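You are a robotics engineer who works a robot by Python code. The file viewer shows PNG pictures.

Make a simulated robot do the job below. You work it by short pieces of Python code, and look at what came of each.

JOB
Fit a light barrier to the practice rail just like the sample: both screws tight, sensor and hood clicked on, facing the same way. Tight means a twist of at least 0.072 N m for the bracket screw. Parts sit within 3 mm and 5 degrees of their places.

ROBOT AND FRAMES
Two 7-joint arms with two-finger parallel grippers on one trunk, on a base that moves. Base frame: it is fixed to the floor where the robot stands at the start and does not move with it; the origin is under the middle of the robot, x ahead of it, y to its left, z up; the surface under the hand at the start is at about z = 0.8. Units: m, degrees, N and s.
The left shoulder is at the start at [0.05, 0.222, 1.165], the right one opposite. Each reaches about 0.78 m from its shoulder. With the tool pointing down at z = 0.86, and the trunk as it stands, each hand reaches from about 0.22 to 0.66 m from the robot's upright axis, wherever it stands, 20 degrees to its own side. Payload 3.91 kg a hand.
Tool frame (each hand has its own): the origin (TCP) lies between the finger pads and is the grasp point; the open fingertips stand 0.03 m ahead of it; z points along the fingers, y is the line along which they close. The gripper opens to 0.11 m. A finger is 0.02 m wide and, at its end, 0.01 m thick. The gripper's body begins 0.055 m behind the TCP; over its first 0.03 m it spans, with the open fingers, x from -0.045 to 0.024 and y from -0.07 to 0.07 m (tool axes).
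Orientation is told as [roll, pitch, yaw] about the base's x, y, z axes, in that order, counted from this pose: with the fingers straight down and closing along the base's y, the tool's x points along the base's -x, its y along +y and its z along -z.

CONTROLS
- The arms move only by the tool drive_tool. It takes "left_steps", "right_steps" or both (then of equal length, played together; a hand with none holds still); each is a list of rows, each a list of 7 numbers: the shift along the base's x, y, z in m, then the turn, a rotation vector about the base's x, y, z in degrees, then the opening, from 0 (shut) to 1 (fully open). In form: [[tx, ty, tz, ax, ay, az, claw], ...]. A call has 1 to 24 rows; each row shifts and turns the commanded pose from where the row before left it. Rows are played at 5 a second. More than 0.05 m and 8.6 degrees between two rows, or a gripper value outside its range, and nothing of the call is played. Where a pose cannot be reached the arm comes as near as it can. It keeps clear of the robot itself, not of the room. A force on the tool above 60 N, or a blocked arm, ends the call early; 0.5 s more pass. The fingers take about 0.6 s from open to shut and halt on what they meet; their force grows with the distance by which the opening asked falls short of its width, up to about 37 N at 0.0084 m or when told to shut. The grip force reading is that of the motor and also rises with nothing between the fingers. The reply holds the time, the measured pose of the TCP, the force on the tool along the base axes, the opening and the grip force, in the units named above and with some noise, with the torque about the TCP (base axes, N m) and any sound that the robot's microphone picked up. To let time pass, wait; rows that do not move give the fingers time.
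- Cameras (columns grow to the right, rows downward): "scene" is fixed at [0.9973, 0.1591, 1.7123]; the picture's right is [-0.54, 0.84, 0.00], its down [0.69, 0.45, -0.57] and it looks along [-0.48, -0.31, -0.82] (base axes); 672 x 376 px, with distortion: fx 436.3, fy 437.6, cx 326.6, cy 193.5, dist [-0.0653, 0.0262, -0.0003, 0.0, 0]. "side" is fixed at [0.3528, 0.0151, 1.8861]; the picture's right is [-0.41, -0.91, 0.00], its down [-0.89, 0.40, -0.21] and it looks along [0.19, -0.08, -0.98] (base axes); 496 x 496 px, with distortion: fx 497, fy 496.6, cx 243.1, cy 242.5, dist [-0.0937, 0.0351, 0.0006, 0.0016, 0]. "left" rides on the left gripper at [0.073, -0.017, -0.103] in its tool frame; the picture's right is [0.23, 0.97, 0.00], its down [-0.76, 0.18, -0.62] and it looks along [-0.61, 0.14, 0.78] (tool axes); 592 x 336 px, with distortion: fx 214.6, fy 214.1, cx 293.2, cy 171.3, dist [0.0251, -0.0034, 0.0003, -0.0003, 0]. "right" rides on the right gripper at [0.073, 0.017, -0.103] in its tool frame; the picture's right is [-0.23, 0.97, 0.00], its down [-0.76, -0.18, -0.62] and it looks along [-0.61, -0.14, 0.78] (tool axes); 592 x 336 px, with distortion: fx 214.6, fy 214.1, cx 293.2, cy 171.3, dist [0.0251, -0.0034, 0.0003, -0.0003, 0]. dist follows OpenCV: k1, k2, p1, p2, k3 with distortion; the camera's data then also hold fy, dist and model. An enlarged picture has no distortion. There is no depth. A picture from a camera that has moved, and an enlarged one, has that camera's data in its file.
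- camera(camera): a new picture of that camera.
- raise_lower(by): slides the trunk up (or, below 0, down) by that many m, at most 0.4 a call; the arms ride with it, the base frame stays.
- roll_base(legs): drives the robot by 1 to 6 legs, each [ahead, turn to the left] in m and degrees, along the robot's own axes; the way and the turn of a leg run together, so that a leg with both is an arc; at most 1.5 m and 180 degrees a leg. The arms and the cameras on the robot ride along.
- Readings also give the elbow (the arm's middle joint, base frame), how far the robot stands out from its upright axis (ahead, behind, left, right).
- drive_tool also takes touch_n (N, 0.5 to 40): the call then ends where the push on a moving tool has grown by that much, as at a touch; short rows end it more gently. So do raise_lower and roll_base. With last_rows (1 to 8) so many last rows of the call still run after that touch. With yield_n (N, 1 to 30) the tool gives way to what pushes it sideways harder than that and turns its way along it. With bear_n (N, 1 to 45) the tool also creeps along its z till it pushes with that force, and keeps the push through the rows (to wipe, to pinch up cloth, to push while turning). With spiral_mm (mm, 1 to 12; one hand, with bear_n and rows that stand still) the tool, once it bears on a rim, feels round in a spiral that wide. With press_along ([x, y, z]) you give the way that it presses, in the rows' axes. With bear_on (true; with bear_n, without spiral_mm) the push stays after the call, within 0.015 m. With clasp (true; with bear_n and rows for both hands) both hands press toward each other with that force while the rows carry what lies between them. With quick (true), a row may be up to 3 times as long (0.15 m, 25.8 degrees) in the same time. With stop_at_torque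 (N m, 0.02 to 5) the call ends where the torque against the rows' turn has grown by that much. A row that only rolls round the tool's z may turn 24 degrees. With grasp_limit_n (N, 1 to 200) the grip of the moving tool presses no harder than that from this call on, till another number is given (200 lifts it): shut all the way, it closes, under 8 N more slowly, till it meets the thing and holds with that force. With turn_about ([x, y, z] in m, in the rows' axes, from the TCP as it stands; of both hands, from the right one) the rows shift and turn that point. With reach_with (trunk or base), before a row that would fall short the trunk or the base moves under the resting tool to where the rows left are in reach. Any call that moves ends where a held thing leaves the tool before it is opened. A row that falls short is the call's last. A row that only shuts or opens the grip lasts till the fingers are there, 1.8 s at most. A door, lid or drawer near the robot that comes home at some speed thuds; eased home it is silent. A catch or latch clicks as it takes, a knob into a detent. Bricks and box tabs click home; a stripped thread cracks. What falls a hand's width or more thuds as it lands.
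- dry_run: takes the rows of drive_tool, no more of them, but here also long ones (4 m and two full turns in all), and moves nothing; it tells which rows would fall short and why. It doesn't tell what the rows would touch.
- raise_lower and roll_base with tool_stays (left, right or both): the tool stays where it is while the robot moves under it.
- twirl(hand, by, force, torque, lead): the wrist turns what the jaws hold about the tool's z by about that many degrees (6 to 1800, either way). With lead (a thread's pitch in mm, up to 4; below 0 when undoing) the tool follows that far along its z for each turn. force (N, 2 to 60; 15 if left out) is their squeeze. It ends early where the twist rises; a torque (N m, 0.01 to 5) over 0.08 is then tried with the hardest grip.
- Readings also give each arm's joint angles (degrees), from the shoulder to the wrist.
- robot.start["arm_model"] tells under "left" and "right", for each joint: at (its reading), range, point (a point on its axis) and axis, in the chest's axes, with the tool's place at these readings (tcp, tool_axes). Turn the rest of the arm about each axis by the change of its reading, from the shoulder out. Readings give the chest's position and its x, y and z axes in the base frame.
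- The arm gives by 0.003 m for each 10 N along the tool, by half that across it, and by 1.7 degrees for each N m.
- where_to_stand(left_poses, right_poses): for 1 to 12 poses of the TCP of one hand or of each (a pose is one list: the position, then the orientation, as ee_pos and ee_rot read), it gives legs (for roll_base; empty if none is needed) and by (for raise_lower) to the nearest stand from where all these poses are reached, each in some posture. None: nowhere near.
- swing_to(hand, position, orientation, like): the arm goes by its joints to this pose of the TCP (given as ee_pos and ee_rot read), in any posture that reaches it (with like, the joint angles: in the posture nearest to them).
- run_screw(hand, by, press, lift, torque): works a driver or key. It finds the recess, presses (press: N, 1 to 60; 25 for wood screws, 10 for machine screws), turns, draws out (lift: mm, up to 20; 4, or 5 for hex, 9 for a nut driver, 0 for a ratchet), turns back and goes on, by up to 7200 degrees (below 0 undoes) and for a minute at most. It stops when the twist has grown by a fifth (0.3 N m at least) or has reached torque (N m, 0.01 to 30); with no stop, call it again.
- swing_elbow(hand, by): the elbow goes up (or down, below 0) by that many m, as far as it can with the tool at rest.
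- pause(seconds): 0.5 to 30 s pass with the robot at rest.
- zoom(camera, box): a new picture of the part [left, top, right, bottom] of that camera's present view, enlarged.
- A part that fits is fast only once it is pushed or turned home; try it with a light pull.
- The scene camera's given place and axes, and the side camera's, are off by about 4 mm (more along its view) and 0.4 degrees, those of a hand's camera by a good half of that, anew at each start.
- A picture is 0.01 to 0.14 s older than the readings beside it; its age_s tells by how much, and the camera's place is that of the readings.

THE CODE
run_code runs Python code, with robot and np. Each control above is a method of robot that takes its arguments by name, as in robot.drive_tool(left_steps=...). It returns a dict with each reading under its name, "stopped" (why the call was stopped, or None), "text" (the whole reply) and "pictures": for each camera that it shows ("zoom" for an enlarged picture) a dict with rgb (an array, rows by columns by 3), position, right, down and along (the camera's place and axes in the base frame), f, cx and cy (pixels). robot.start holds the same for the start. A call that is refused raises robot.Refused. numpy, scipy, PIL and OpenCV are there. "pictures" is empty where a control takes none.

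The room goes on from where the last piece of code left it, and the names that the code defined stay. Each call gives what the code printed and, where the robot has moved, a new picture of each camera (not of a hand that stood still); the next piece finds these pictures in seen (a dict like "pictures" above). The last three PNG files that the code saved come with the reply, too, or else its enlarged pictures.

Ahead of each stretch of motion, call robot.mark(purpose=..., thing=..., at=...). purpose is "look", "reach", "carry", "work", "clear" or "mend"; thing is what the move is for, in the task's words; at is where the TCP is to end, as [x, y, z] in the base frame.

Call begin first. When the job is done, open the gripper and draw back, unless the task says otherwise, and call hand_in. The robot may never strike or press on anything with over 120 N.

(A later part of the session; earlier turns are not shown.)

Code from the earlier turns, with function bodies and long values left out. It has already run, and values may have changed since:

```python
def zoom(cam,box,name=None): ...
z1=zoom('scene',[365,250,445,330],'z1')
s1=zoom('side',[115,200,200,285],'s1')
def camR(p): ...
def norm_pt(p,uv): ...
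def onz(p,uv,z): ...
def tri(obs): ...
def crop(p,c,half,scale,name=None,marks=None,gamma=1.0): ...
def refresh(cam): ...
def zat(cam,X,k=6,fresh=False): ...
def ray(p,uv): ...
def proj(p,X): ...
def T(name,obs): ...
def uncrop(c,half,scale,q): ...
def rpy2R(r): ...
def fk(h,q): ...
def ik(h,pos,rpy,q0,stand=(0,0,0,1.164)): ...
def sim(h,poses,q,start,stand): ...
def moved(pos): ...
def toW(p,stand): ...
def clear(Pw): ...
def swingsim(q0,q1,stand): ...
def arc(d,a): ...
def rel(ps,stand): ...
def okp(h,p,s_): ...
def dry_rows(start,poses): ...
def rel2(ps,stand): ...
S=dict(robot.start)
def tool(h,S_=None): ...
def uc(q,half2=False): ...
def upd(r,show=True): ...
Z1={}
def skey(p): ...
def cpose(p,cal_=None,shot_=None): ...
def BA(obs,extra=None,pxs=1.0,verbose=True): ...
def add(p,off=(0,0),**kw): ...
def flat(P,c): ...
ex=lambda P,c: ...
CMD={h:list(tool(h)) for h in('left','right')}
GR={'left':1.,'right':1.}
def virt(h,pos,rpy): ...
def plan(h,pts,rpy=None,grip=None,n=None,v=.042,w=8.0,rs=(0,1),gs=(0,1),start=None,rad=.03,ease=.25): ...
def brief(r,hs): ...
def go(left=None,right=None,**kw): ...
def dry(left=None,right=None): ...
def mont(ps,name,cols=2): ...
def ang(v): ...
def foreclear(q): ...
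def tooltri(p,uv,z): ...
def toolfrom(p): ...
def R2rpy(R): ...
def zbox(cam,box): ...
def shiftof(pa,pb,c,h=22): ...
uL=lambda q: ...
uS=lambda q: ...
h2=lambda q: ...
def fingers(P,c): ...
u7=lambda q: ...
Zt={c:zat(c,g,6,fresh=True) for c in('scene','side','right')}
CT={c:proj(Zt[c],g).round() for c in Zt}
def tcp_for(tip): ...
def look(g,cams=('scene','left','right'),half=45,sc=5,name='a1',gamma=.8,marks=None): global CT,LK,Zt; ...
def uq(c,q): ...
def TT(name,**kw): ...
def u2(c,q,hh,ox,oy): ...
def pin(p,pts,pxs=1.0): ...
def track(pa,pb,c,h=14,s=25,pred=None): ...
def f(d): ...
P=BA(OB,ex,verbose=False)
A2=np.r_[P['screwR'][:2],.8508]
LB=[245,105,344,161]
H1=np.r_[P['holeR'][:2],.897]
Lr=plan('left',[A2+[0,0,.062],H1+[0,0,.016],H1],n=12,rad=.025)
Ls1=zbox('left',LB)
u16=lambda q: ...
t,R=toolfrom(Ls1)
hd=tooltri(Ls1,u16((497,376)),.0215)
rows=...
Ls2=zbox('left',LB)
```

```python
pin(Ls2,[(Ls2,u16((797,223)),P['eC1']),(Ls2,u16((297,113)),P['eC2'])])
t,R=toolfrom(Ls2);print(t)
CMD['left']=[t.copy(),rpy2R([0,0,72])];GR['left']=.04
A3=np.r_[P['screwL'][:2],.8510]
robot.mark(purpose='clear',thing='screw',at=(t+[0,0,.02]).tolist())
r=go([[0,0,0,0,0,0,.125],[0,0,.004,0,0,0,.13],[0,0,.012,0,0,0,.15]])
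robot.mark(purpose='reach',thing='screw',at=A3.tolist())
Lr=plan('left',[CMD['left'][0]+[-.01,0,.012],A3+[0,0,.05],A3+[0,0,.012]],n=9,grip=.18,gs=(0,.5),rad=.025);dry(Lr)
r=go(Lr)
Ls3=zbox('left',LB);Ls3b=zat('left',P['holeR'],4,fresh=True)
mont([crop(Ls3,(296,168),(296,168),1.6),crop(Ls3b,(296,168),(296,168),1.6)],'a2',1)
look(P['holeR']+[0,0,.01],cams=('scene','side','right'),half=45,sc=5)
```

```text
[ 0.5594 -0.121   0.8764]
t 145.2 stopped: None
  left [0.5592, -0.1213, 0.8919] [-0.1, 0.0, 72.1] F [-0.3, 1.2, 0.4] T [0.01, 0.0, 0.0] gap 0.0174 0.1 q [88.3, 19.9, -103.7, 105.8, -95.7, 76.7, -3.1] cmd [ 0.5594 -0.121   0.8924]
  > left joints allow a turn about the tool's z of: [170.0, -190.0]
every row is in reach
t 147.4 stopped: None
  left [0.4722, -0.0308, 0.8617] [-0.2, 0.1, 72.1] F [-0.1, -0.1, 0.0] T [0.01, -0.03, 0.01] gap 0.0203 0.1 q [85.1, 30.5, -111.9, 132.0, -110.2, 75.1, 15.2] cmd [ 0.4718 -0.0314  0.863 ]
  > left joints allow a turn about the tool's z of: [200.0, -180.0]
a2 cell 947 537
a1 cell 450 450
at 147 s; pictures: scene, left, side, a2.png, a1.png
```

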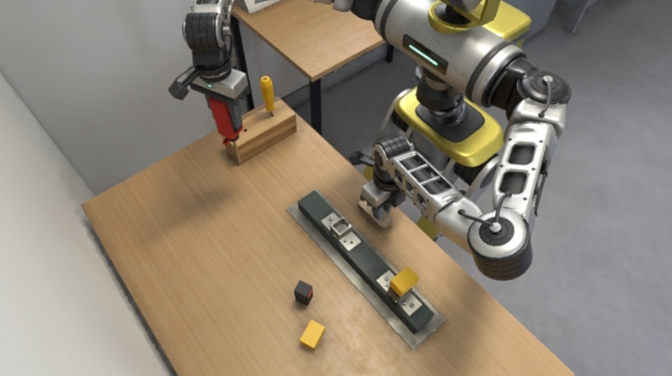

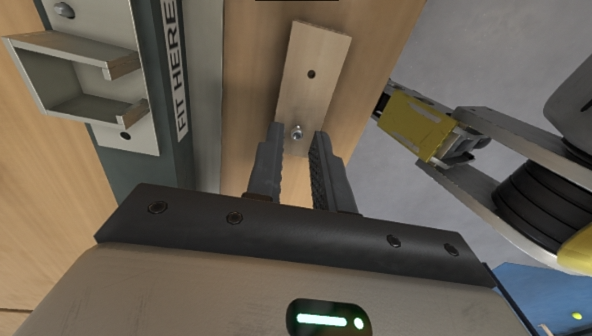

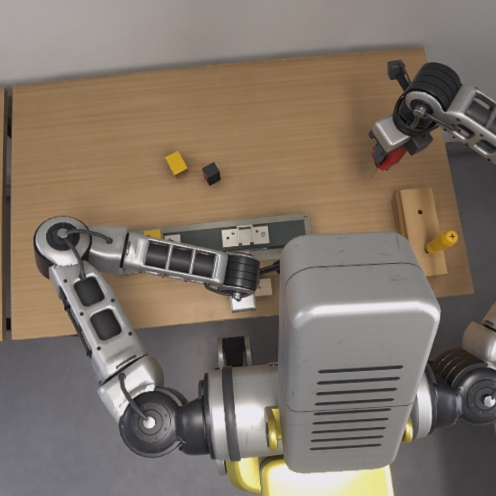

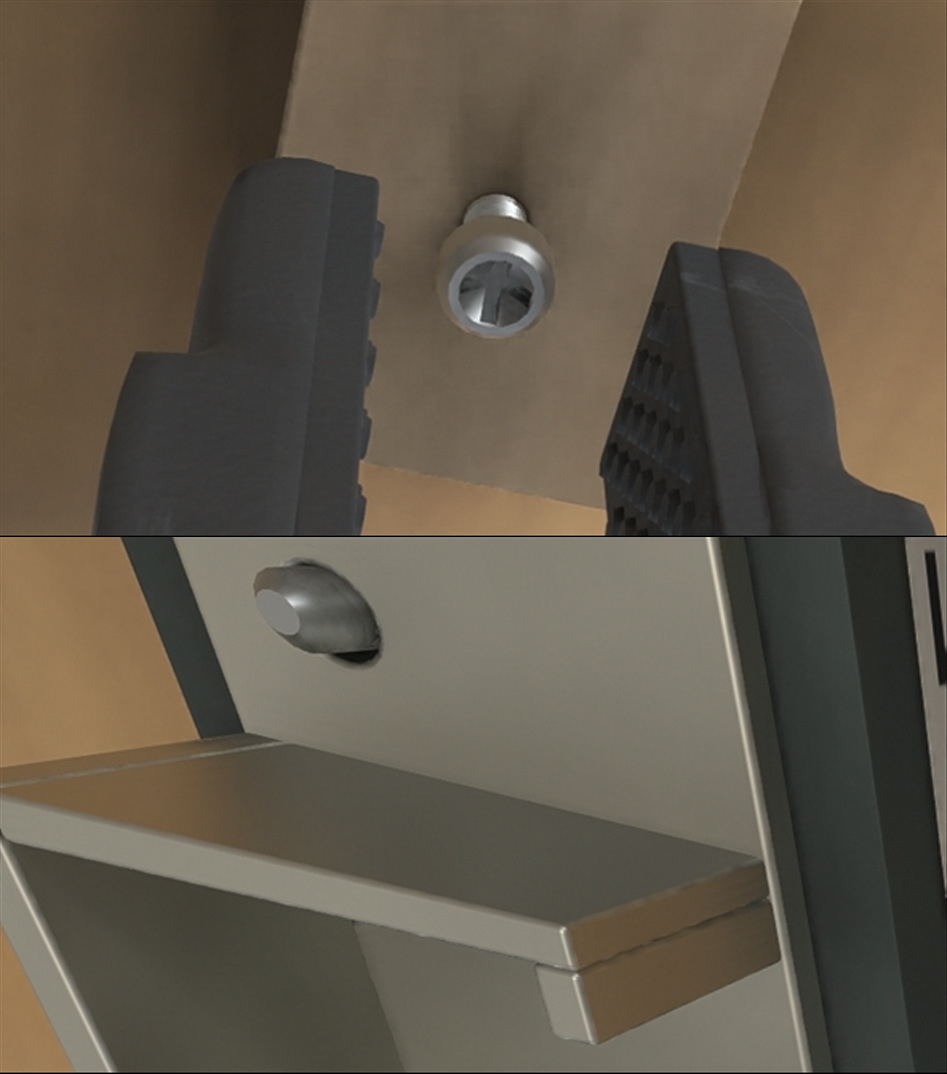

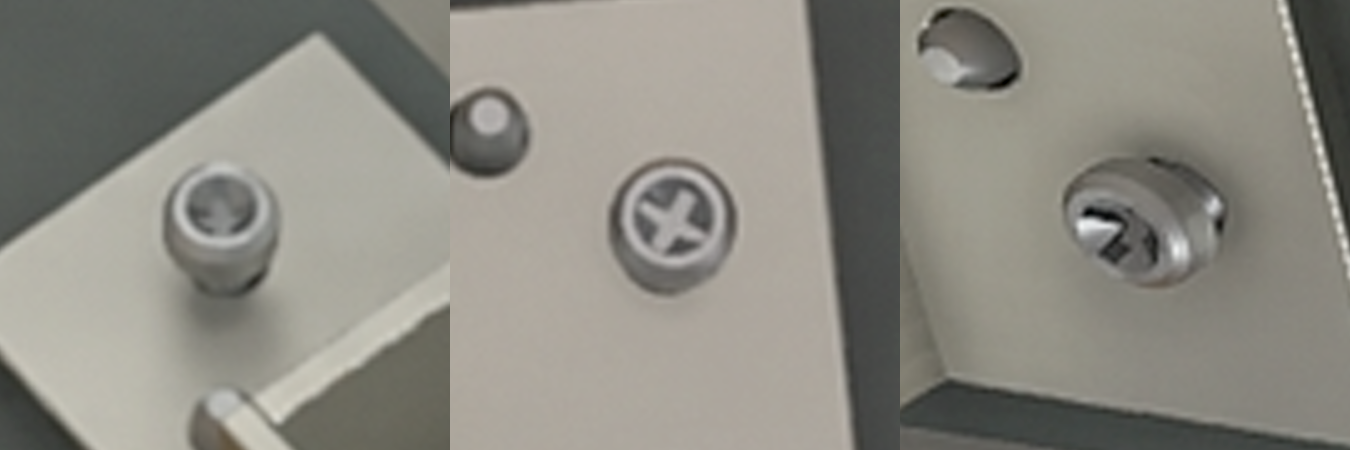

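```python
hR=TT('headR',scene=(221,206),side=(673,216),right=(1116,239));print(hR-P['holeR'])
t,R=toolfrom(Ls3);hd=tooltri(Ls3,u16((495,293)),.8625-.8292);print(t,hd,R@hd)
d=(R@hd)*[1,1,0]
Lr=np.vstack([plan('left',[A3+d],n=2,grip=.16),[[0,0,0,0,0,0,.16],[0,0,0,0,0,0,.04],[0,0,0,0,0,0,.04]]])
r=go(Lr);assert .007<S['left_finger_gap']<.009
Ls4=zbox('left',LB)
H2=np.r_[P['holeL'][:2],.897]+d
Lr=plan('left',[A3+d+[0,0,.062],H2+[0,0,.016],H2],n=12,rad=.025);dry(Lr)
robot.mark(purpose='carry',thing='screw',at=[H2[0],H2[1],.877])
r=go(Lr)
Ls5=zbox('left',LB);Ls5b=zbox('left',[195,50,393,162])
mont([crop(p,(296,168),(296,168),1.6) for p in(Ls5,Ls5b)],'a2',1)
look(P['holeL']+[0,0,.01],half=75,sc=3)
```

```text
headR [ 0.5584 -0.1208  0.8512] [0.14, 0.27, 0.17]
[-0.0001 -0.0002  0.012 ]
[ 0.4729 -0.0307  0.8632] [ 0.0007 -0.0003  0.0333] [ 0.0001 -0.0008 -0.0333]
t 148.8 stopped: None
  left [0.472, -0.0323, 0.8522] [-0.1, 0.0, 72.1] F [-0.2, 0.6, 0.0] T [-0.01, 0.01, 0.01] gap 0.0081 15.1 q [83.6, 30.1, -112.9, 130.7, -112.1, 74.4, 14.9] cmd [ 0.4719 -0.0321  0.851 ]
  > left_mean force: [-0.08, -0.01, -0.01]
  > right_mean force: [-0.04, -0.07, -3.19]
  > left joints allow a turn about the tool's z of: [200.0, -180.0]
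every row is in reach
t 151.6 stopped: None
  left [0.5825, -0.0486, 0.8973] [-0.1, 0.0, 72.1] F [0.3, -0.3, 0.5] T [-0.01, -0.01, -0.01] gap 0.0081 14.7 q [89.3, 34.4, -105.2, 113.9, -97.1, 76.0, -9.4] cmd [ 0.5822 -0.049   0.897 ]
  > left joints allow a turn about the tool's z of: [160.0, -180.0]
a2 cell 947 537
a1 cell 450 450
at 152 s; pictures: scene, left, side, a2.png, a1.png
```

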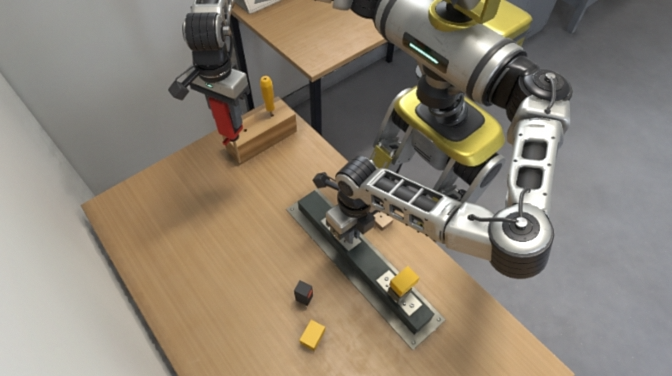

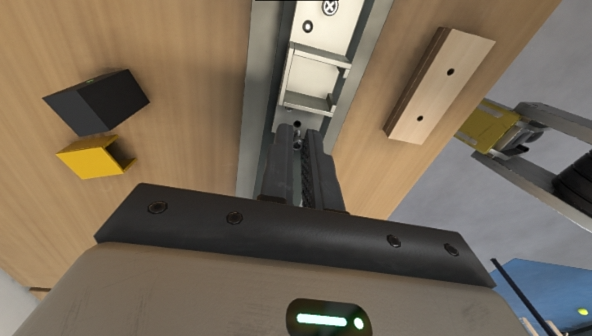

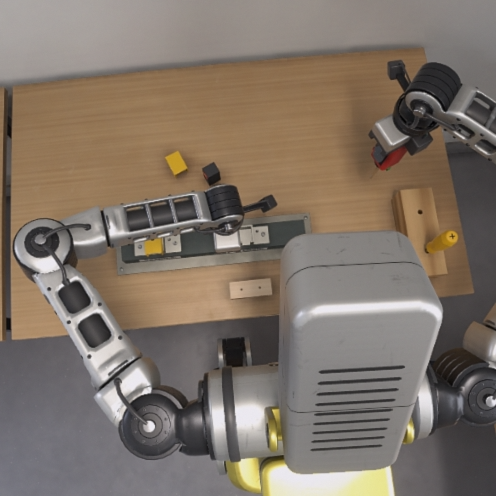

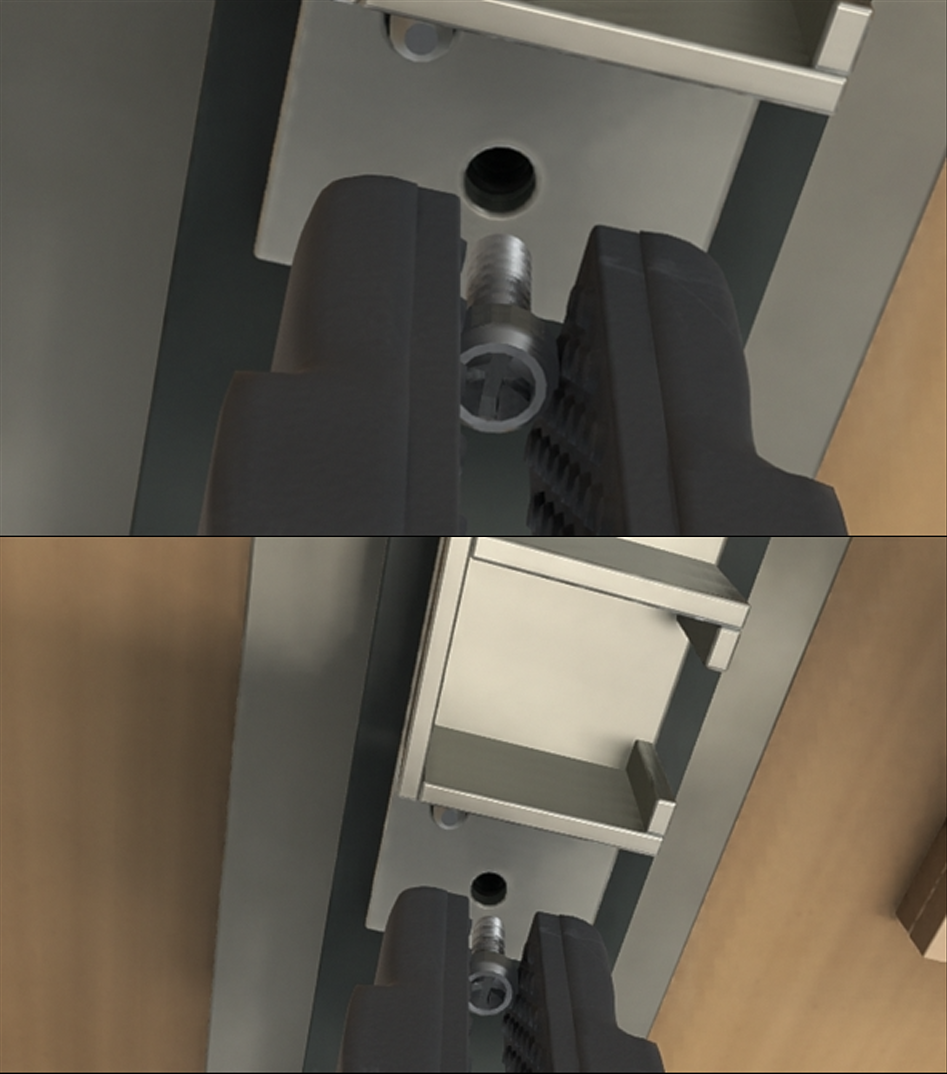

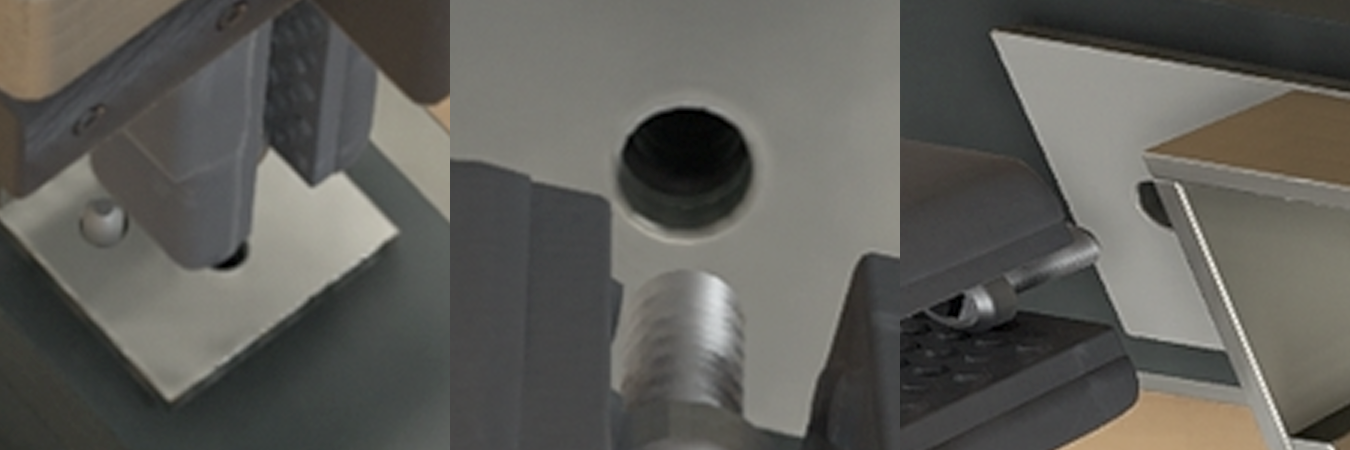

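```python
pin(Ls5,[(Ls5,u16((499,182)),P['eS2']),(Ls5,u16((254,260)),P['eC3']),(Ls5,u16((835,112)),P['sokNL'])])
pin(Zt['right'],[(Zt['right'],uq('right',(991,31)),P['eC3']),(Zt['right'],uq('right',(1126,333)),P['eC4']),(Zt['right'],uq('right',(1143,156)),P['sokFL'])])
t,R=toolfrom(Ls5);print(t,R2rpy(R))
e=T('end',[(Ls5,u16((501,262))),(Zt['right'],uq('right',(1080,243)))]);e2=t+R@tooltri(Ls5,u16((501,262)),.0422);print(e2,P['eS2'],P['holeL'])
d=((P['eS2']+P['holeL'])/2-(e+e2)/2)*[1,1,0];print(d);assert np.linalg.norm(d)<.002
CMD['left'][0]=t.copy()
rows=[[d[0],d[1],-.005,0,0,0,.04],[0,0,-.005,0,0,0,.04],[0,0,-.003,0,0,0,.04]]+[[0,0,-.002,0,0,0,.04]]*2+[[0,0,-.001,0,0,0,.04]]*3
r=go(rows,touch_n=2)
Ls6=zbox('left',LB)
crop(Ls6,(296,168),(296,168),1.6,'a2');print(toolfrom(Ls6)[0])
```

```text
[ 0.5828 -0.0487  0.8966] [-0.0446 -0.0698 72.1392]
end [ 0.5823 -0.0488  0.8572] [0.07, 0.07]
[ 0.5825 -0.0472  0.8544] [ 0.5823 -0.048   0.8431] [ 0.5821 -0.0483  0.8391]
[-0.0002 -0.0001 -0.    ]
t 153.5 stopped: None
  left [0.5817, -0.0492, 0.8783] [-0.1, 0.0, 72.1] F [0.3, -0.1, -1.1] T [0.03, -0.02, 0.04] gap 0.0081 14.9 q [87.1, 33.8, -106.5, 112.7, -99.6, 74.3, -9.2] cmd [ 0.5826 -0.0489  0.8766]
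  > left joints allow a turn about the tool's z of: [160.0, -180.0]
[ 0.5826 -0.0493  0.8784]
at 153 s; pictures: scene, left, side, a2.png
```

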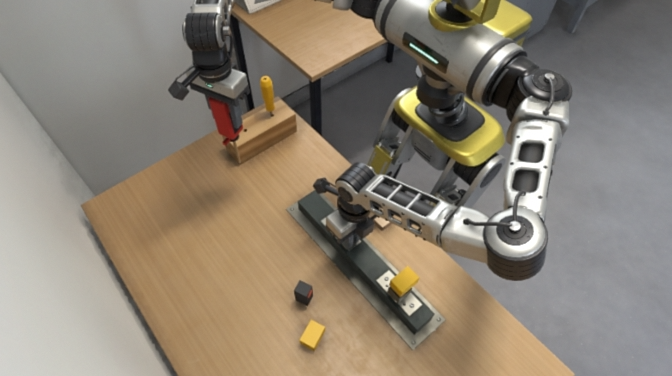

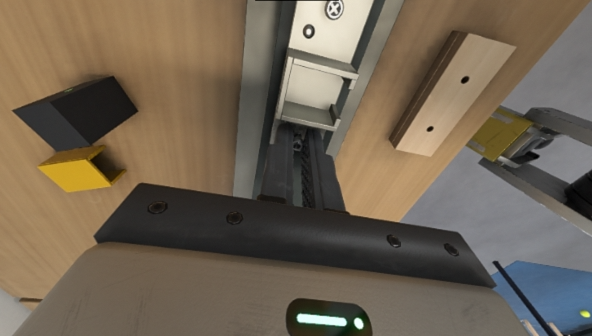

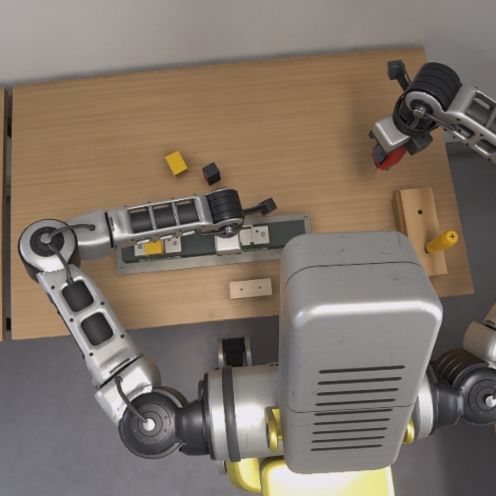

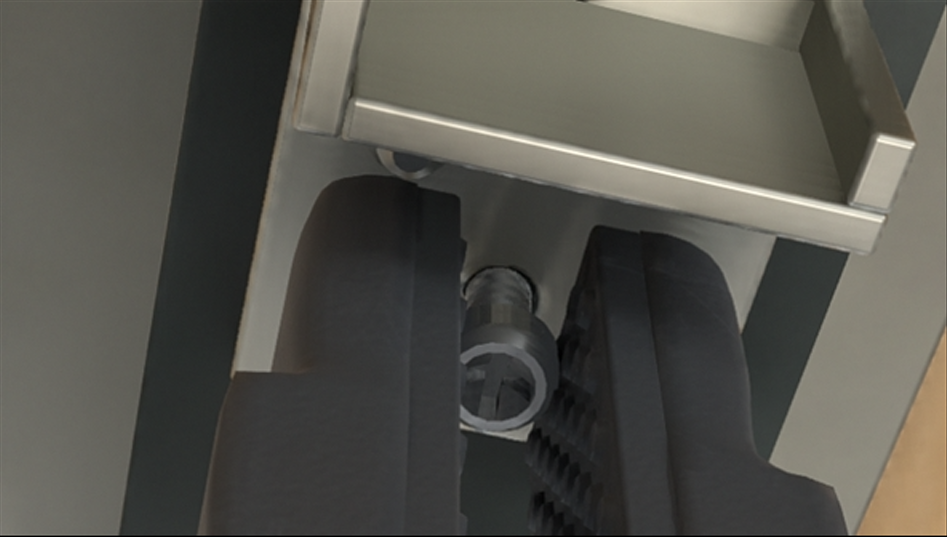

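```python
CMD['left'][0]=np.array([.5823,-.0491,.8777])
WL=np.array([.63,.20,1.0])
robot.mark(purpose='clear',thing='screw',at=WL.tolist())
r=go([[0,0,-.001,0,0,0,.04],[0,0,0,0,0,0,.125],[0,0,.004,0,0,0,.13],[0,0,.012,0,0,0,.15]])
RD=rpy2R([0,0,-174.7]);TIP=np.array([-.002,-.0003,.1753])
G=tcp_for(hR+[0,0,.005])
N=13
Lr=plan('left',[[.582,-.049,.985],WL],[0,0,96.5],grip=.45,n=N-3,rs=(.2,1),gs=(.2,1),rad=.04,ease=.15);Lr=np.vstack([Lr,[[0,0,0,0,0,0,.45]]*3])
Rr=plan('right',[G+[0,0,.038],G],n=N-3,rad=.025);Rr=np.vstack([np.zeros((3,7)),Rr])
print(np.c_[CMD['left'][0]+np.cumsum(Lr[:,:3],0),CMD['right'][0]+np.cumsum(Rr[:,:3],0)],np.linalg.norm(Lr[:,:3],axis=1).max());dry(Lr,Rr)
robot.mark(purpose='reach',thing='screw',at=G.tolist())
r=go(Lr,Rr)
look(P['holeL']+[0,0,.012],cams=('scene','side','right'),name='a2');ZtL,CTL,LKL=Zt,CT,LK
look(hR+[0,0,.002],cams=('scene','right'),half=35,sc=10)
```

```text
t 154.6 stopped: None
  left [0.5826, -0.0475, 0.8919] [-0.1, 0.0, 72.1] F [-0.2, 0.0, -0.5] T [0.01, -0.01, 0.0] gap 0.0161 0.0 q [88.6, 34.4, -105.3, 113.8, -97.9, 75.8, -9.3] cmd [ 0.5823 -0.0491  0.8927]
  > left joints allow a turn about the tool's z of: [160.0, -180.0]
[[ 0.5822 -0.0491  0.9122  0.57   -0.37    1.07  ]
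 [ 0.5822 -0.0489  0.9489  0.57   -0.37    1.07  ]
 [ 0.585  -0.0335  0.9804  0.57   -0.37    1.07  ]
 [ 0.5917  0.0013  0.988   0.5695 -0.3567  1.07  ]
 [ 0.5986  0.0372  0.9902  0.5685 -0.3302  1.0699]
 [ 0.6055  0.0731  0.9924  0.5672 -0.297   1.0698]
 [ 0.6125  0.109   0.9945  0.5659 -0.2638  1.0698]
 [ 0.6194  0.1449  0.9967  0.5646 -0.2306  1.0697]
 [ 0.6263  0.1808  0.9988  0.5633 -0.1974  1.0696]
 [ 0.63    0.2     1.      0.5621 -0.1642  1.0696]
 [ 0.63    0.2     1.      0.5608 -0.1313  1.067 ]
 [ 0.63    0.2     1.      0.5604 -0.1209  1.0448]
 [ 0.63    0.2     1.      0.5604 -0.1209  1.0315]] 0.0366429138519735
every row is in reach
t 157.6 stopped: None
  left [0.6291, 0.1997, 0.9998] [0.0, -0.2, 96.3] F [0.7, 0.0, 0.0] T [0.02, 0.06, 0.0] gap 0.0494 0.1 q [102.2, 83.8, -97.3, 122.0, -86.3, 93.4, -27.4] cmd [0.63 0.2  1.  ]
  right [0.5599, -0.1208, 1.0298] [0.1, 0.0, -174.7] F [0.6, 0.6, -3.3] T [0.01, -0.01, -0.02] gap 0.0417 37.1 q [104.1, 10.8, -94.3, 98.6, -76.5, 86.6, 63.5] cmd [ 0.5604 -0.1209  1.0315]
  > left joints allow a turn about the tool's z of: [140.0, -190.0]
  > right joints allow a turn about the tool's z of: [150.0, -230.0]
a2 cell 450 450
a1 cell 700 700
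at 158 s; pictures: scene, right, left, side, a2.png
```

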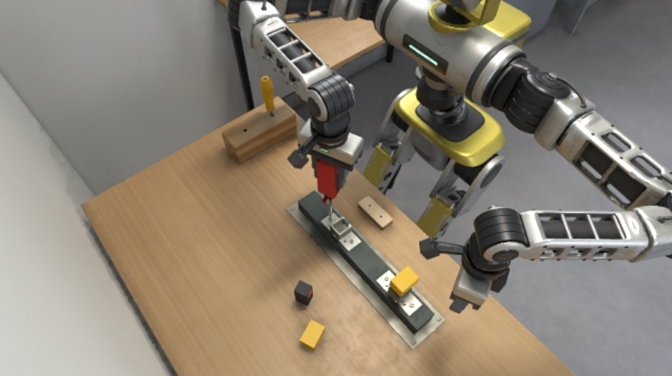

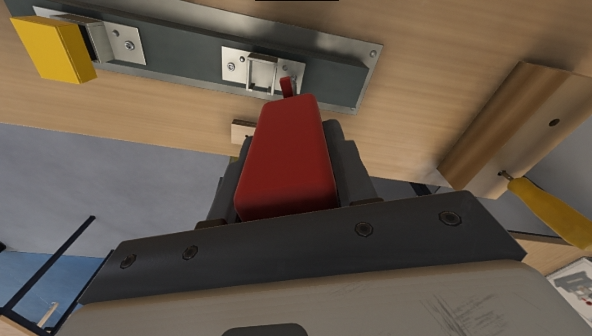

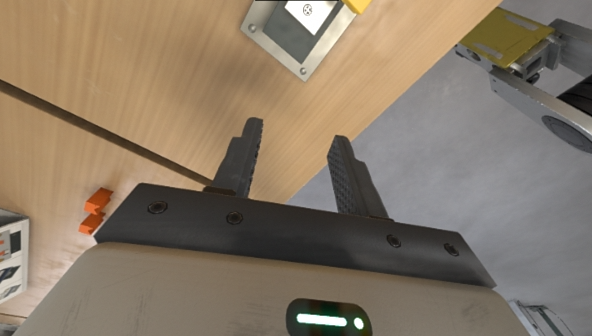

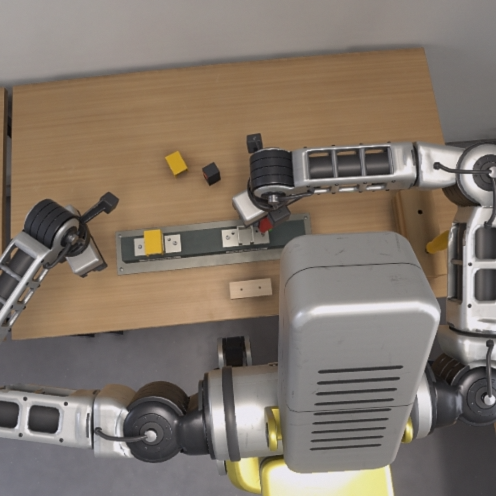

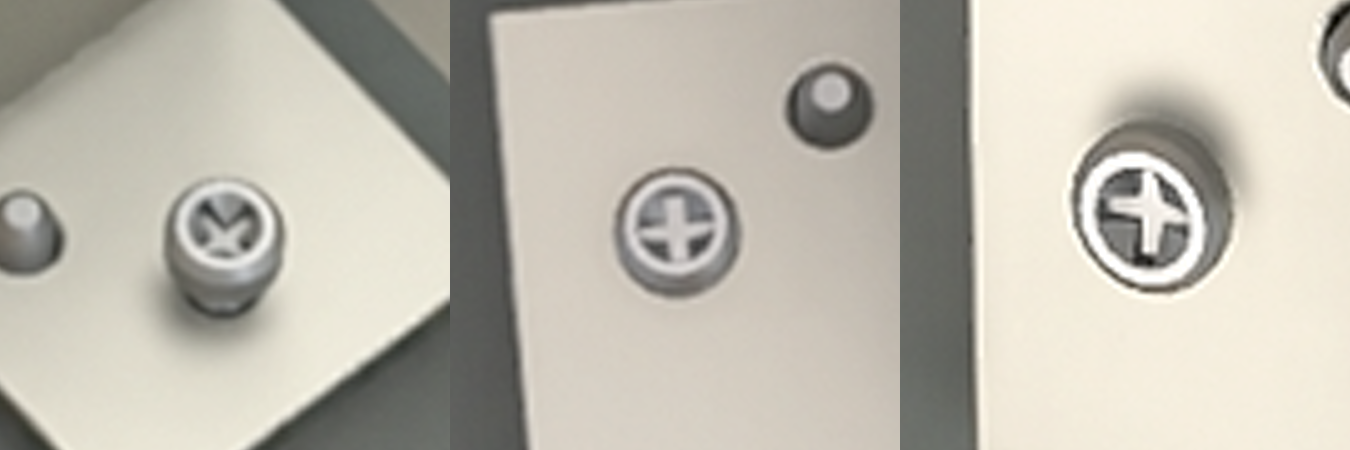

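```python
Zt,CT,LK=ZtL,CTL,LKL
hL=TT('headL',scene=(224,226),side=(676,226),right=(1142,217));print(hL-P['holeL'])
def look(g,cams=('scene','left','right'),half=45,sc=5,name='a1',gamma=.8,marks=None):
    global Zt,CT,LK
    Zt={c:zat(c,g,6,fresh=True) for c in cams};CT={c:proj(Zt[c],g).round() for c in Zt};LK=(half,sc,list(cams))
    mont([crop(Zt[c],CT[c],half,sc,gamma=gamma,marks=None if marks is None else [proj(Zt[c],m) for m in marks]) for c in Zt],name,len(cams))
look(hR+[0,0,.002],cams=('scene','right'),half=35,sc=9,name='a3')
```

```text
headL [ 0.5821 -0.0487  0.8503] [0.33, 0.53, 0.54]
[ 0.     -0.0005  0.0112]
a3 cell 630 630
at 158 s; pictures: a3.png
```

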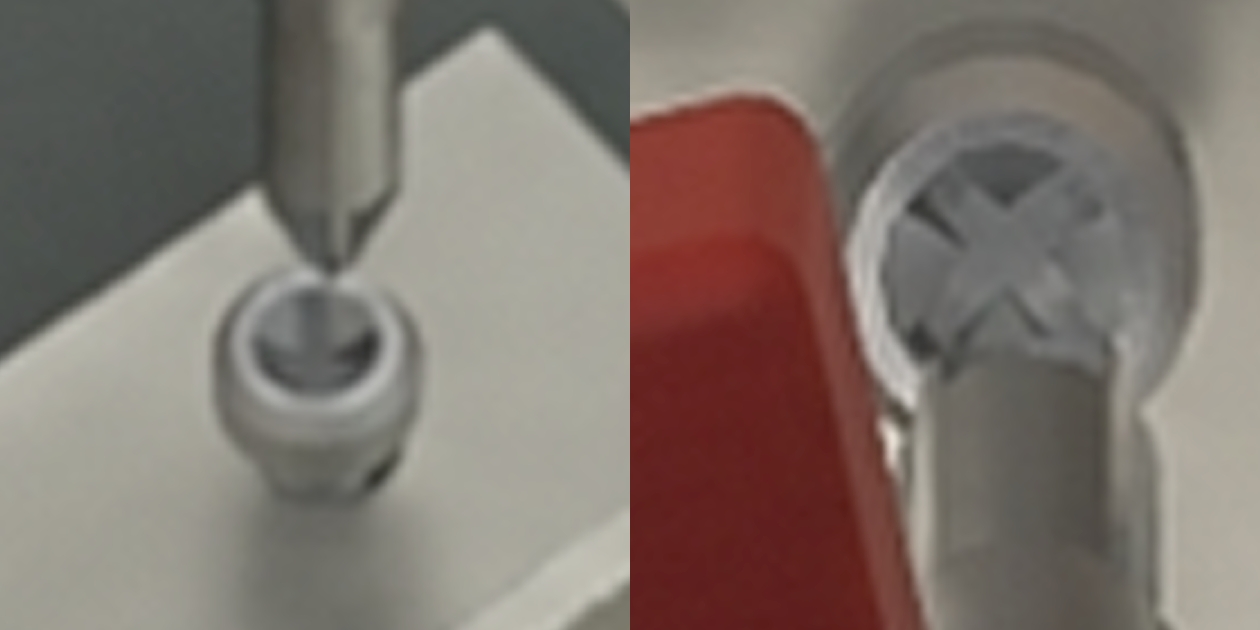

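```python
def rel_off(g,**kw):
    """kw: cam=((tip),(ref)) crop coords -> 3D offset tip-ref"""
    A=[];b=[]
    for c,(q1,q0) in kw.items():
        A.append(np.array([(proj(Zt[c],g+np.eye(3)[i]*.001)-proj(Zt[c],g)) for i in range(3)]).T);b.append(np.array(uq(c,q1))-uq(c,q0))
    A=np.vstack(A);b=np.concatenate(b);x=np.linalg.lstsq(A,b,rcond=None)[0];print('off mm',x,'res',A@x-b);return x/1000
d=rel_off(hR,scene=((334,275),(317,338)),right=((1015,347),(1005,257)))
assert np.linalg.norm(d[:2])<.002
robot.mark(purpose='work',thing='screw',at=(G-[0,0,.011]).tolist())
dz=d[2]+.0042
rows=[[-d[0],-d[1],-dz*.25,0,0,0,0],[0,0,-dz*.3,0,0,0,0],[0,0,-dz*.25,0,0,0,0],[0,0,-dz*.2,0,0,0,0]]+[np.zeros(7)]*3
r=go(right=rows)
look(hR+[0,0,.002],cams=('scene','right'),half=35,sc=9,name='a3')
```

```text
off mm [-1.0953 -0.0688  3.4199] res [-0.4852  0.2599 -0.1212  0.2491]
t 159.1 stopped: None
  right [0.5626, -0.1205, 1.0244] [-0.1, -0.2, -174.8] F [-0.8, -0.1, -3.5] T [0.15, 0.13, 0.04] gap 0.0417 36.7 q [103.3, 10.8, -94.8, 98.3, -77.1, 86.0, 63.1] cmd [ 0.5615 -0.1209  1.0238]
  > left_mean force: [0.01, -0.6, 0.06]
  > right_mean force: [-0.42, 0.62, -2.36]
  > right joints allow a turn about the tool's z of: [110.0, -230.0]
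a3 cell 630 630
at 159 s; pictures: scene, right, side, a3.png
```

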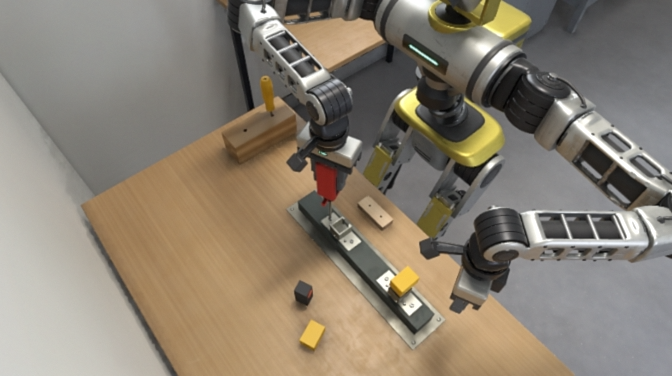

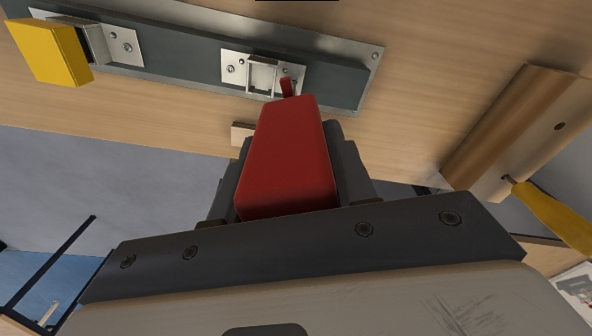

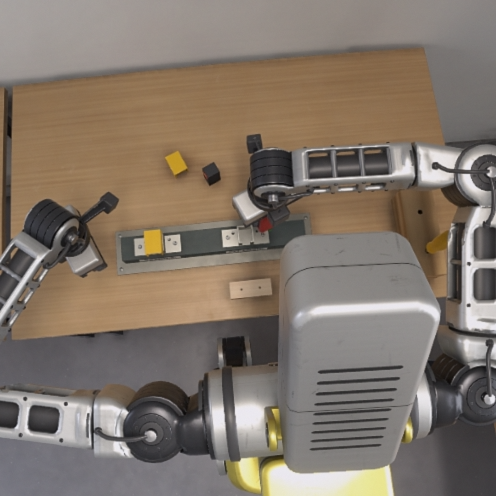

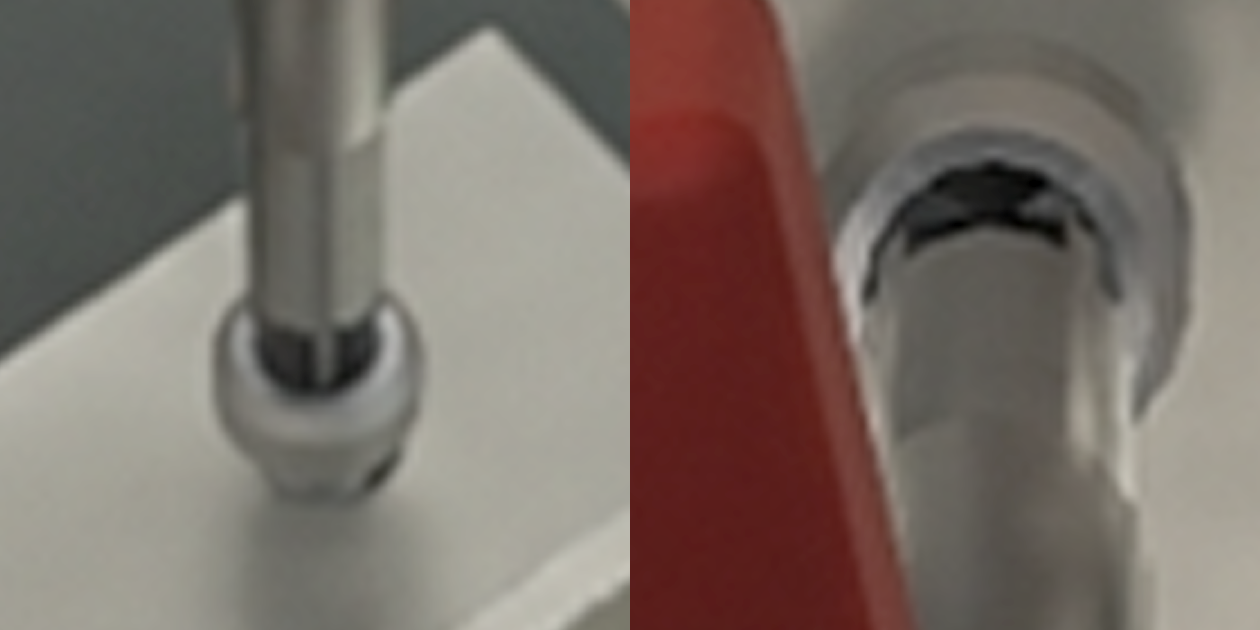

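```python
rows=[[-.00045,.00065,-.001,0,0,0,0]]+[np.zeros(7)]*8
r=go(right=rows,bear_n=13);print(r['text'][-300:])
zpress=S['right_ee_pos'][2]
r=go(right=[[0,0,.003,0,0,0,0],np.zeros(7),np.zeros(7)])
look(hR+[0,0,.002],cams=('scene','right'),half=35,sc=9,name='a4')
```

```text
t 161.1 stopped: None
  right [0.5612, -0.1205, 1.0224] [0.1, -0.3, -174.9] F [-0.8, 0.0, 9.2] T [-0.05, 0.21, 0.0] gap 0.0417 36.6 q [103.2, 10.6, -95.0, 98.2, -77.4, 85.9, 63.3] cmd [ 0.561  -0.1202  1.0228]
  > left_mean force: [-0.22, -0.13, -0.2]
  > right_mean force: [-0.97, -0.17, 9.52]
  > right joints allow a turn about the tool's z of: [110.0, -230.0]
ut the tool's z of: [110.0, -230.0]
trunk travel left (down, up): [-0.406, 0.076]
robot x, y, heading: [0.1988, -0.0325, -17.9]
stands out: [0.473, 0.293, 0.578, 0.307]
chest position: [0.1964, -0.0301, 1.1634]
chest axes: [[0.9508, -0.3098, 0.0006], [0.3098, 0.9508, 0.0001], [-0.0006, 0.0001, 1.0]]
t 161.8 stopped: None
  right [0.5613, -0.1205, 1.022] [0.2, -0.2, -174.7] F [-0.3, -0.7, 3.2] T [0.02, 0.12, 0.03] gap 0.0417 36.4 q [103.2, 10.6, -95.0, 98.3, -77.4, 85.9, 63.3] cmd [ 0.561  -0.1202  1.0258]
  > left_mean force: [0.3, -0.15, 0.21]
  > right_mean force: [-0.67, -0.01, 2.67]
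  > right joints allow a turn about the tool's z of: [110.0, -230.0]
a4 cell 630 630
at 162 s; pictures: scene, side, a4.png
```

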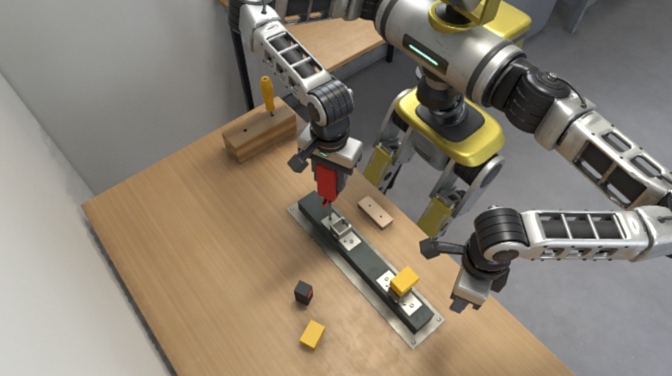

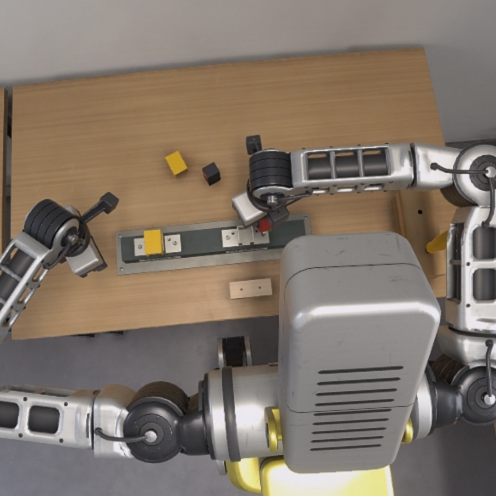

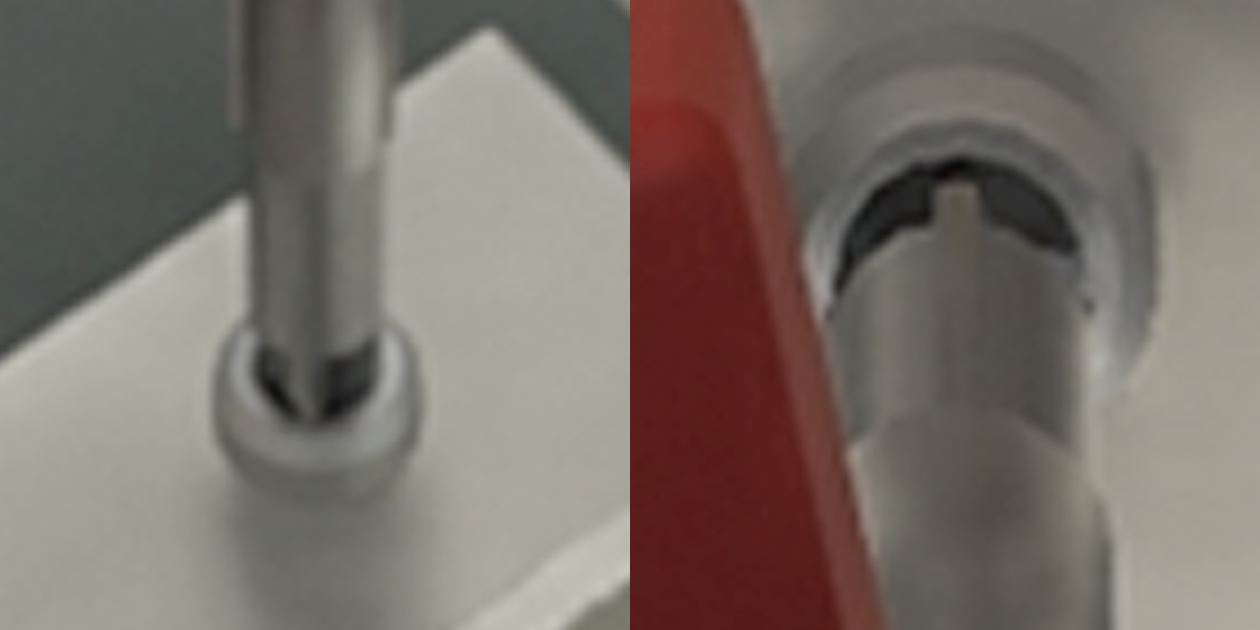

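```python
sh=T('sample head R',[(z1,(248,132)),(s1,(351,251)),(Z1['left','smp'],(143,462-335))]);sh2=T('sample head L',[(z1,(367.5,258.5)),(s1,(145.5,271))])
rows=[[-.0007,0,-.0015,0,0,0,0]]+[np.zeros(7)]*7
r=go(right=rows,bear_n=13)
r=go(right=[[0,0,.003,0,0,0,0],np.zeros(7),np.zeros(7)])
look(hR+[0,0,.002],cams=('scene','right'),half=35,sc=9,name='a3')
```

```text
sample head R [0.6173 0.06   0.8469] [0.1, 0.21, 0.19]
sample head L [0.6411 0.1324 0.846 ] [0.01, 0.01]
t 167.6 stopped: None
  right [0.561, -0.1199, 1.0206] [0.0, -0.1, -174.2] F [-0.6, -1.1, 10.1] T [0.04, 0.14, 0.33] gap 0.0417 36.7 q [103.0, 10.6, -95.2, 98.5, -77.7, 85.7, 62.9] cmd [ 0.5603 -0.1202  1.0243]
  > left_mean force: [-0.1, -0.11, -0.02]
  > right_mean force: [-0.27, -0.08, 9.65]
  > right joints allow a turn about the tool's z of: [110.0, -230.0]
t 168.4 stopped: None
  right [0.561, -0.1201, 1.0206] [0.1, 0.0, -173.4] F [-0.2, 0.1, 4.5] T [0.03, 0.03, 0.54] gap 0.0417 36.5 q [102.9, 10.8, -95.1, 98.7, -77.8, 85.6, 62.3] cmd [ 0.5603 -0.1202  1.0273]
  > left_mean force: [0.34, 0.45, 0.35]
  > right_mean force: [-0.5, -0.68, 4.33]
  > right joints allow a turn about the tool's z of: [110.0, -230.0]
  > heard: click
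a3 cell 630 630
at 168 s; pictures: scene, side, a3.png
```

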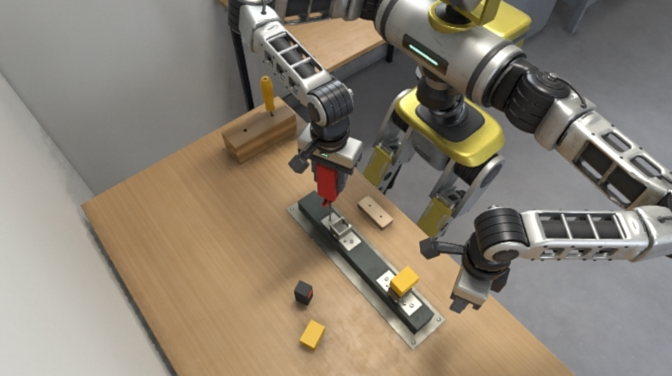

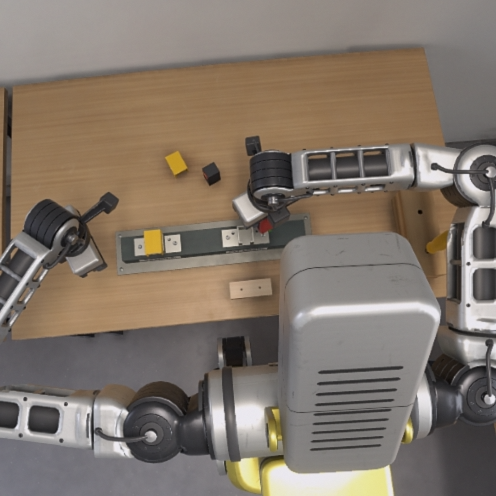

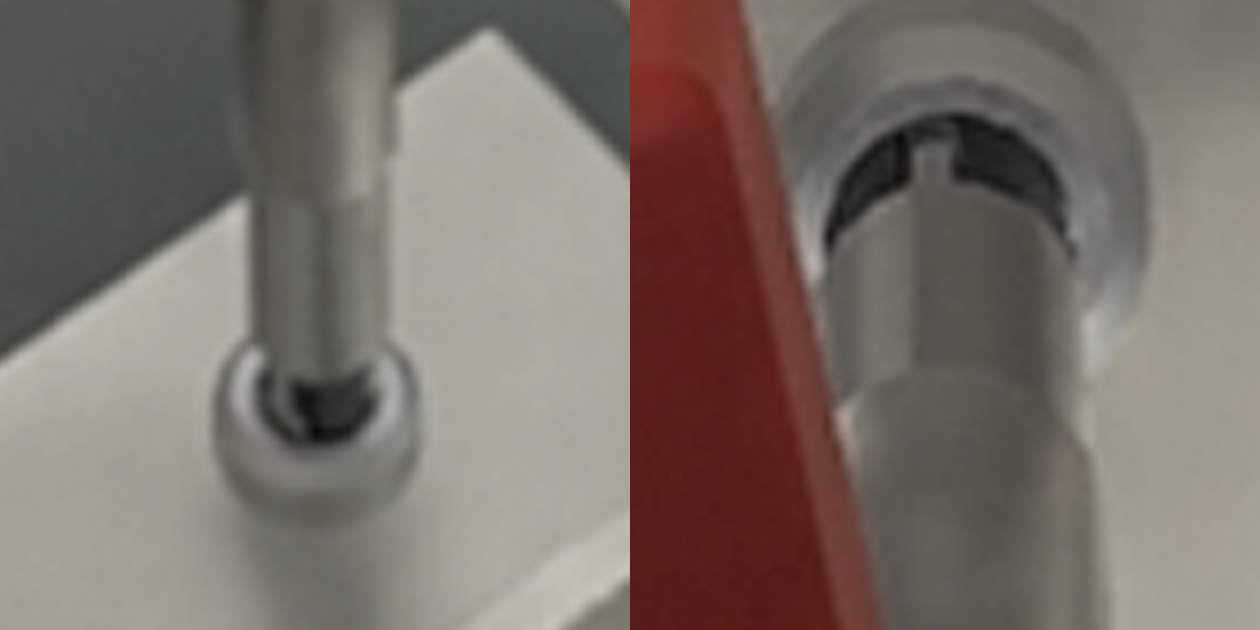

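```python
hh=tooltri(Zt['right'],uq('right',(950,235)),.1728);print(hh,toolfrom(Zt['right'])[0])
wa=ang(onz(Zt['right'],uq('right',(932,165)),.850)-onz(Zt['right'],uq('right',(950,290)),.850));print('wing',wa)
Zk=(Zt,CT,LK);Zt,CT,LK=ZtL,CTL,LKL
sa=[ang(onz(Zt['side'],uq('side',a),.85)-onz(Zt['side'],uq('side',b),.85)) for a,b in(((675,197),(679,262)),((640,233),(714,228)))];print('slots',sa)
TIP=np.array([hh[0],hh[1],.1765])
y2=-173.4+((np.mean([sa[0],sa[1]-90])-wa)%90);print(y2)
Rn=rpy2R([0,0,-173.4]);tnow=np.r_[(hR-Rn@TIP)[:2],1.0203-.0022]
CMD['right']=[tnow,rpy2R([0,0,-174.7])]
RD=rpy2R([0,0,y2]);hL=np.r_[P['holeL'][:2],.8512];G=tcp_for(hL+[0,0,.004])
pre=np.array([[0,0,.001,0,0,1.2,0],[0,0,.004,0,0,0,0],[0,0,.008,0,0,0,0]])
s0=[tnow+pre[:,:3].sum(0),rpy2R([0,0,-173.5])]
Rr=np.vstack([pre,plan('right',[np.r_[s0[0][:2],1.062],np.r_[G[:2],1.062],G],RD,start=s0,n=10,rs=(0,.9),rad=.015)]);dry(right=Rr)
robot.mark(purpose='reach',thing='screw',at=G.tolist())
r=go(right=Rr)
look(P['holeR']+[0,0,.008],cams=('scene','side'),name='a2');ZtR=(Zt,CT,LK)
look(hL+[0,0,.002],cams=('scene','right'),half=35,sc=9,name='a4')
```

```text
[-0.002  -0.0001  0.1728] [ 0.5603 -0.1205  1.0194]
wing 1.9955229682653621
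slots [np.float64(-20.03123803375863), np.float64(70.10768349226713)]
-105.35730023901112
every row is in reach
t 171.3 stopped: None
  right [0.5827, -0.0456, 1.032] [0.3, -0.2, -105.2] F [-0.3, 0.6, -3.7] T [-0.04, 0.01, -0.03] gap 0.0417 36.4 q [99.9, -4.1, -89.7, 84.0, -80.4, 90.8, -4.7] cmd [ 0.5827 -0.0464  1.0317]
  > right joints allow a turn about the tool's z of: [180.0, -160.0]
a2 cell 450 450
a4 cell 630 630
at 171 s; pictures: scene, right, side, a2.png, a4.png
```

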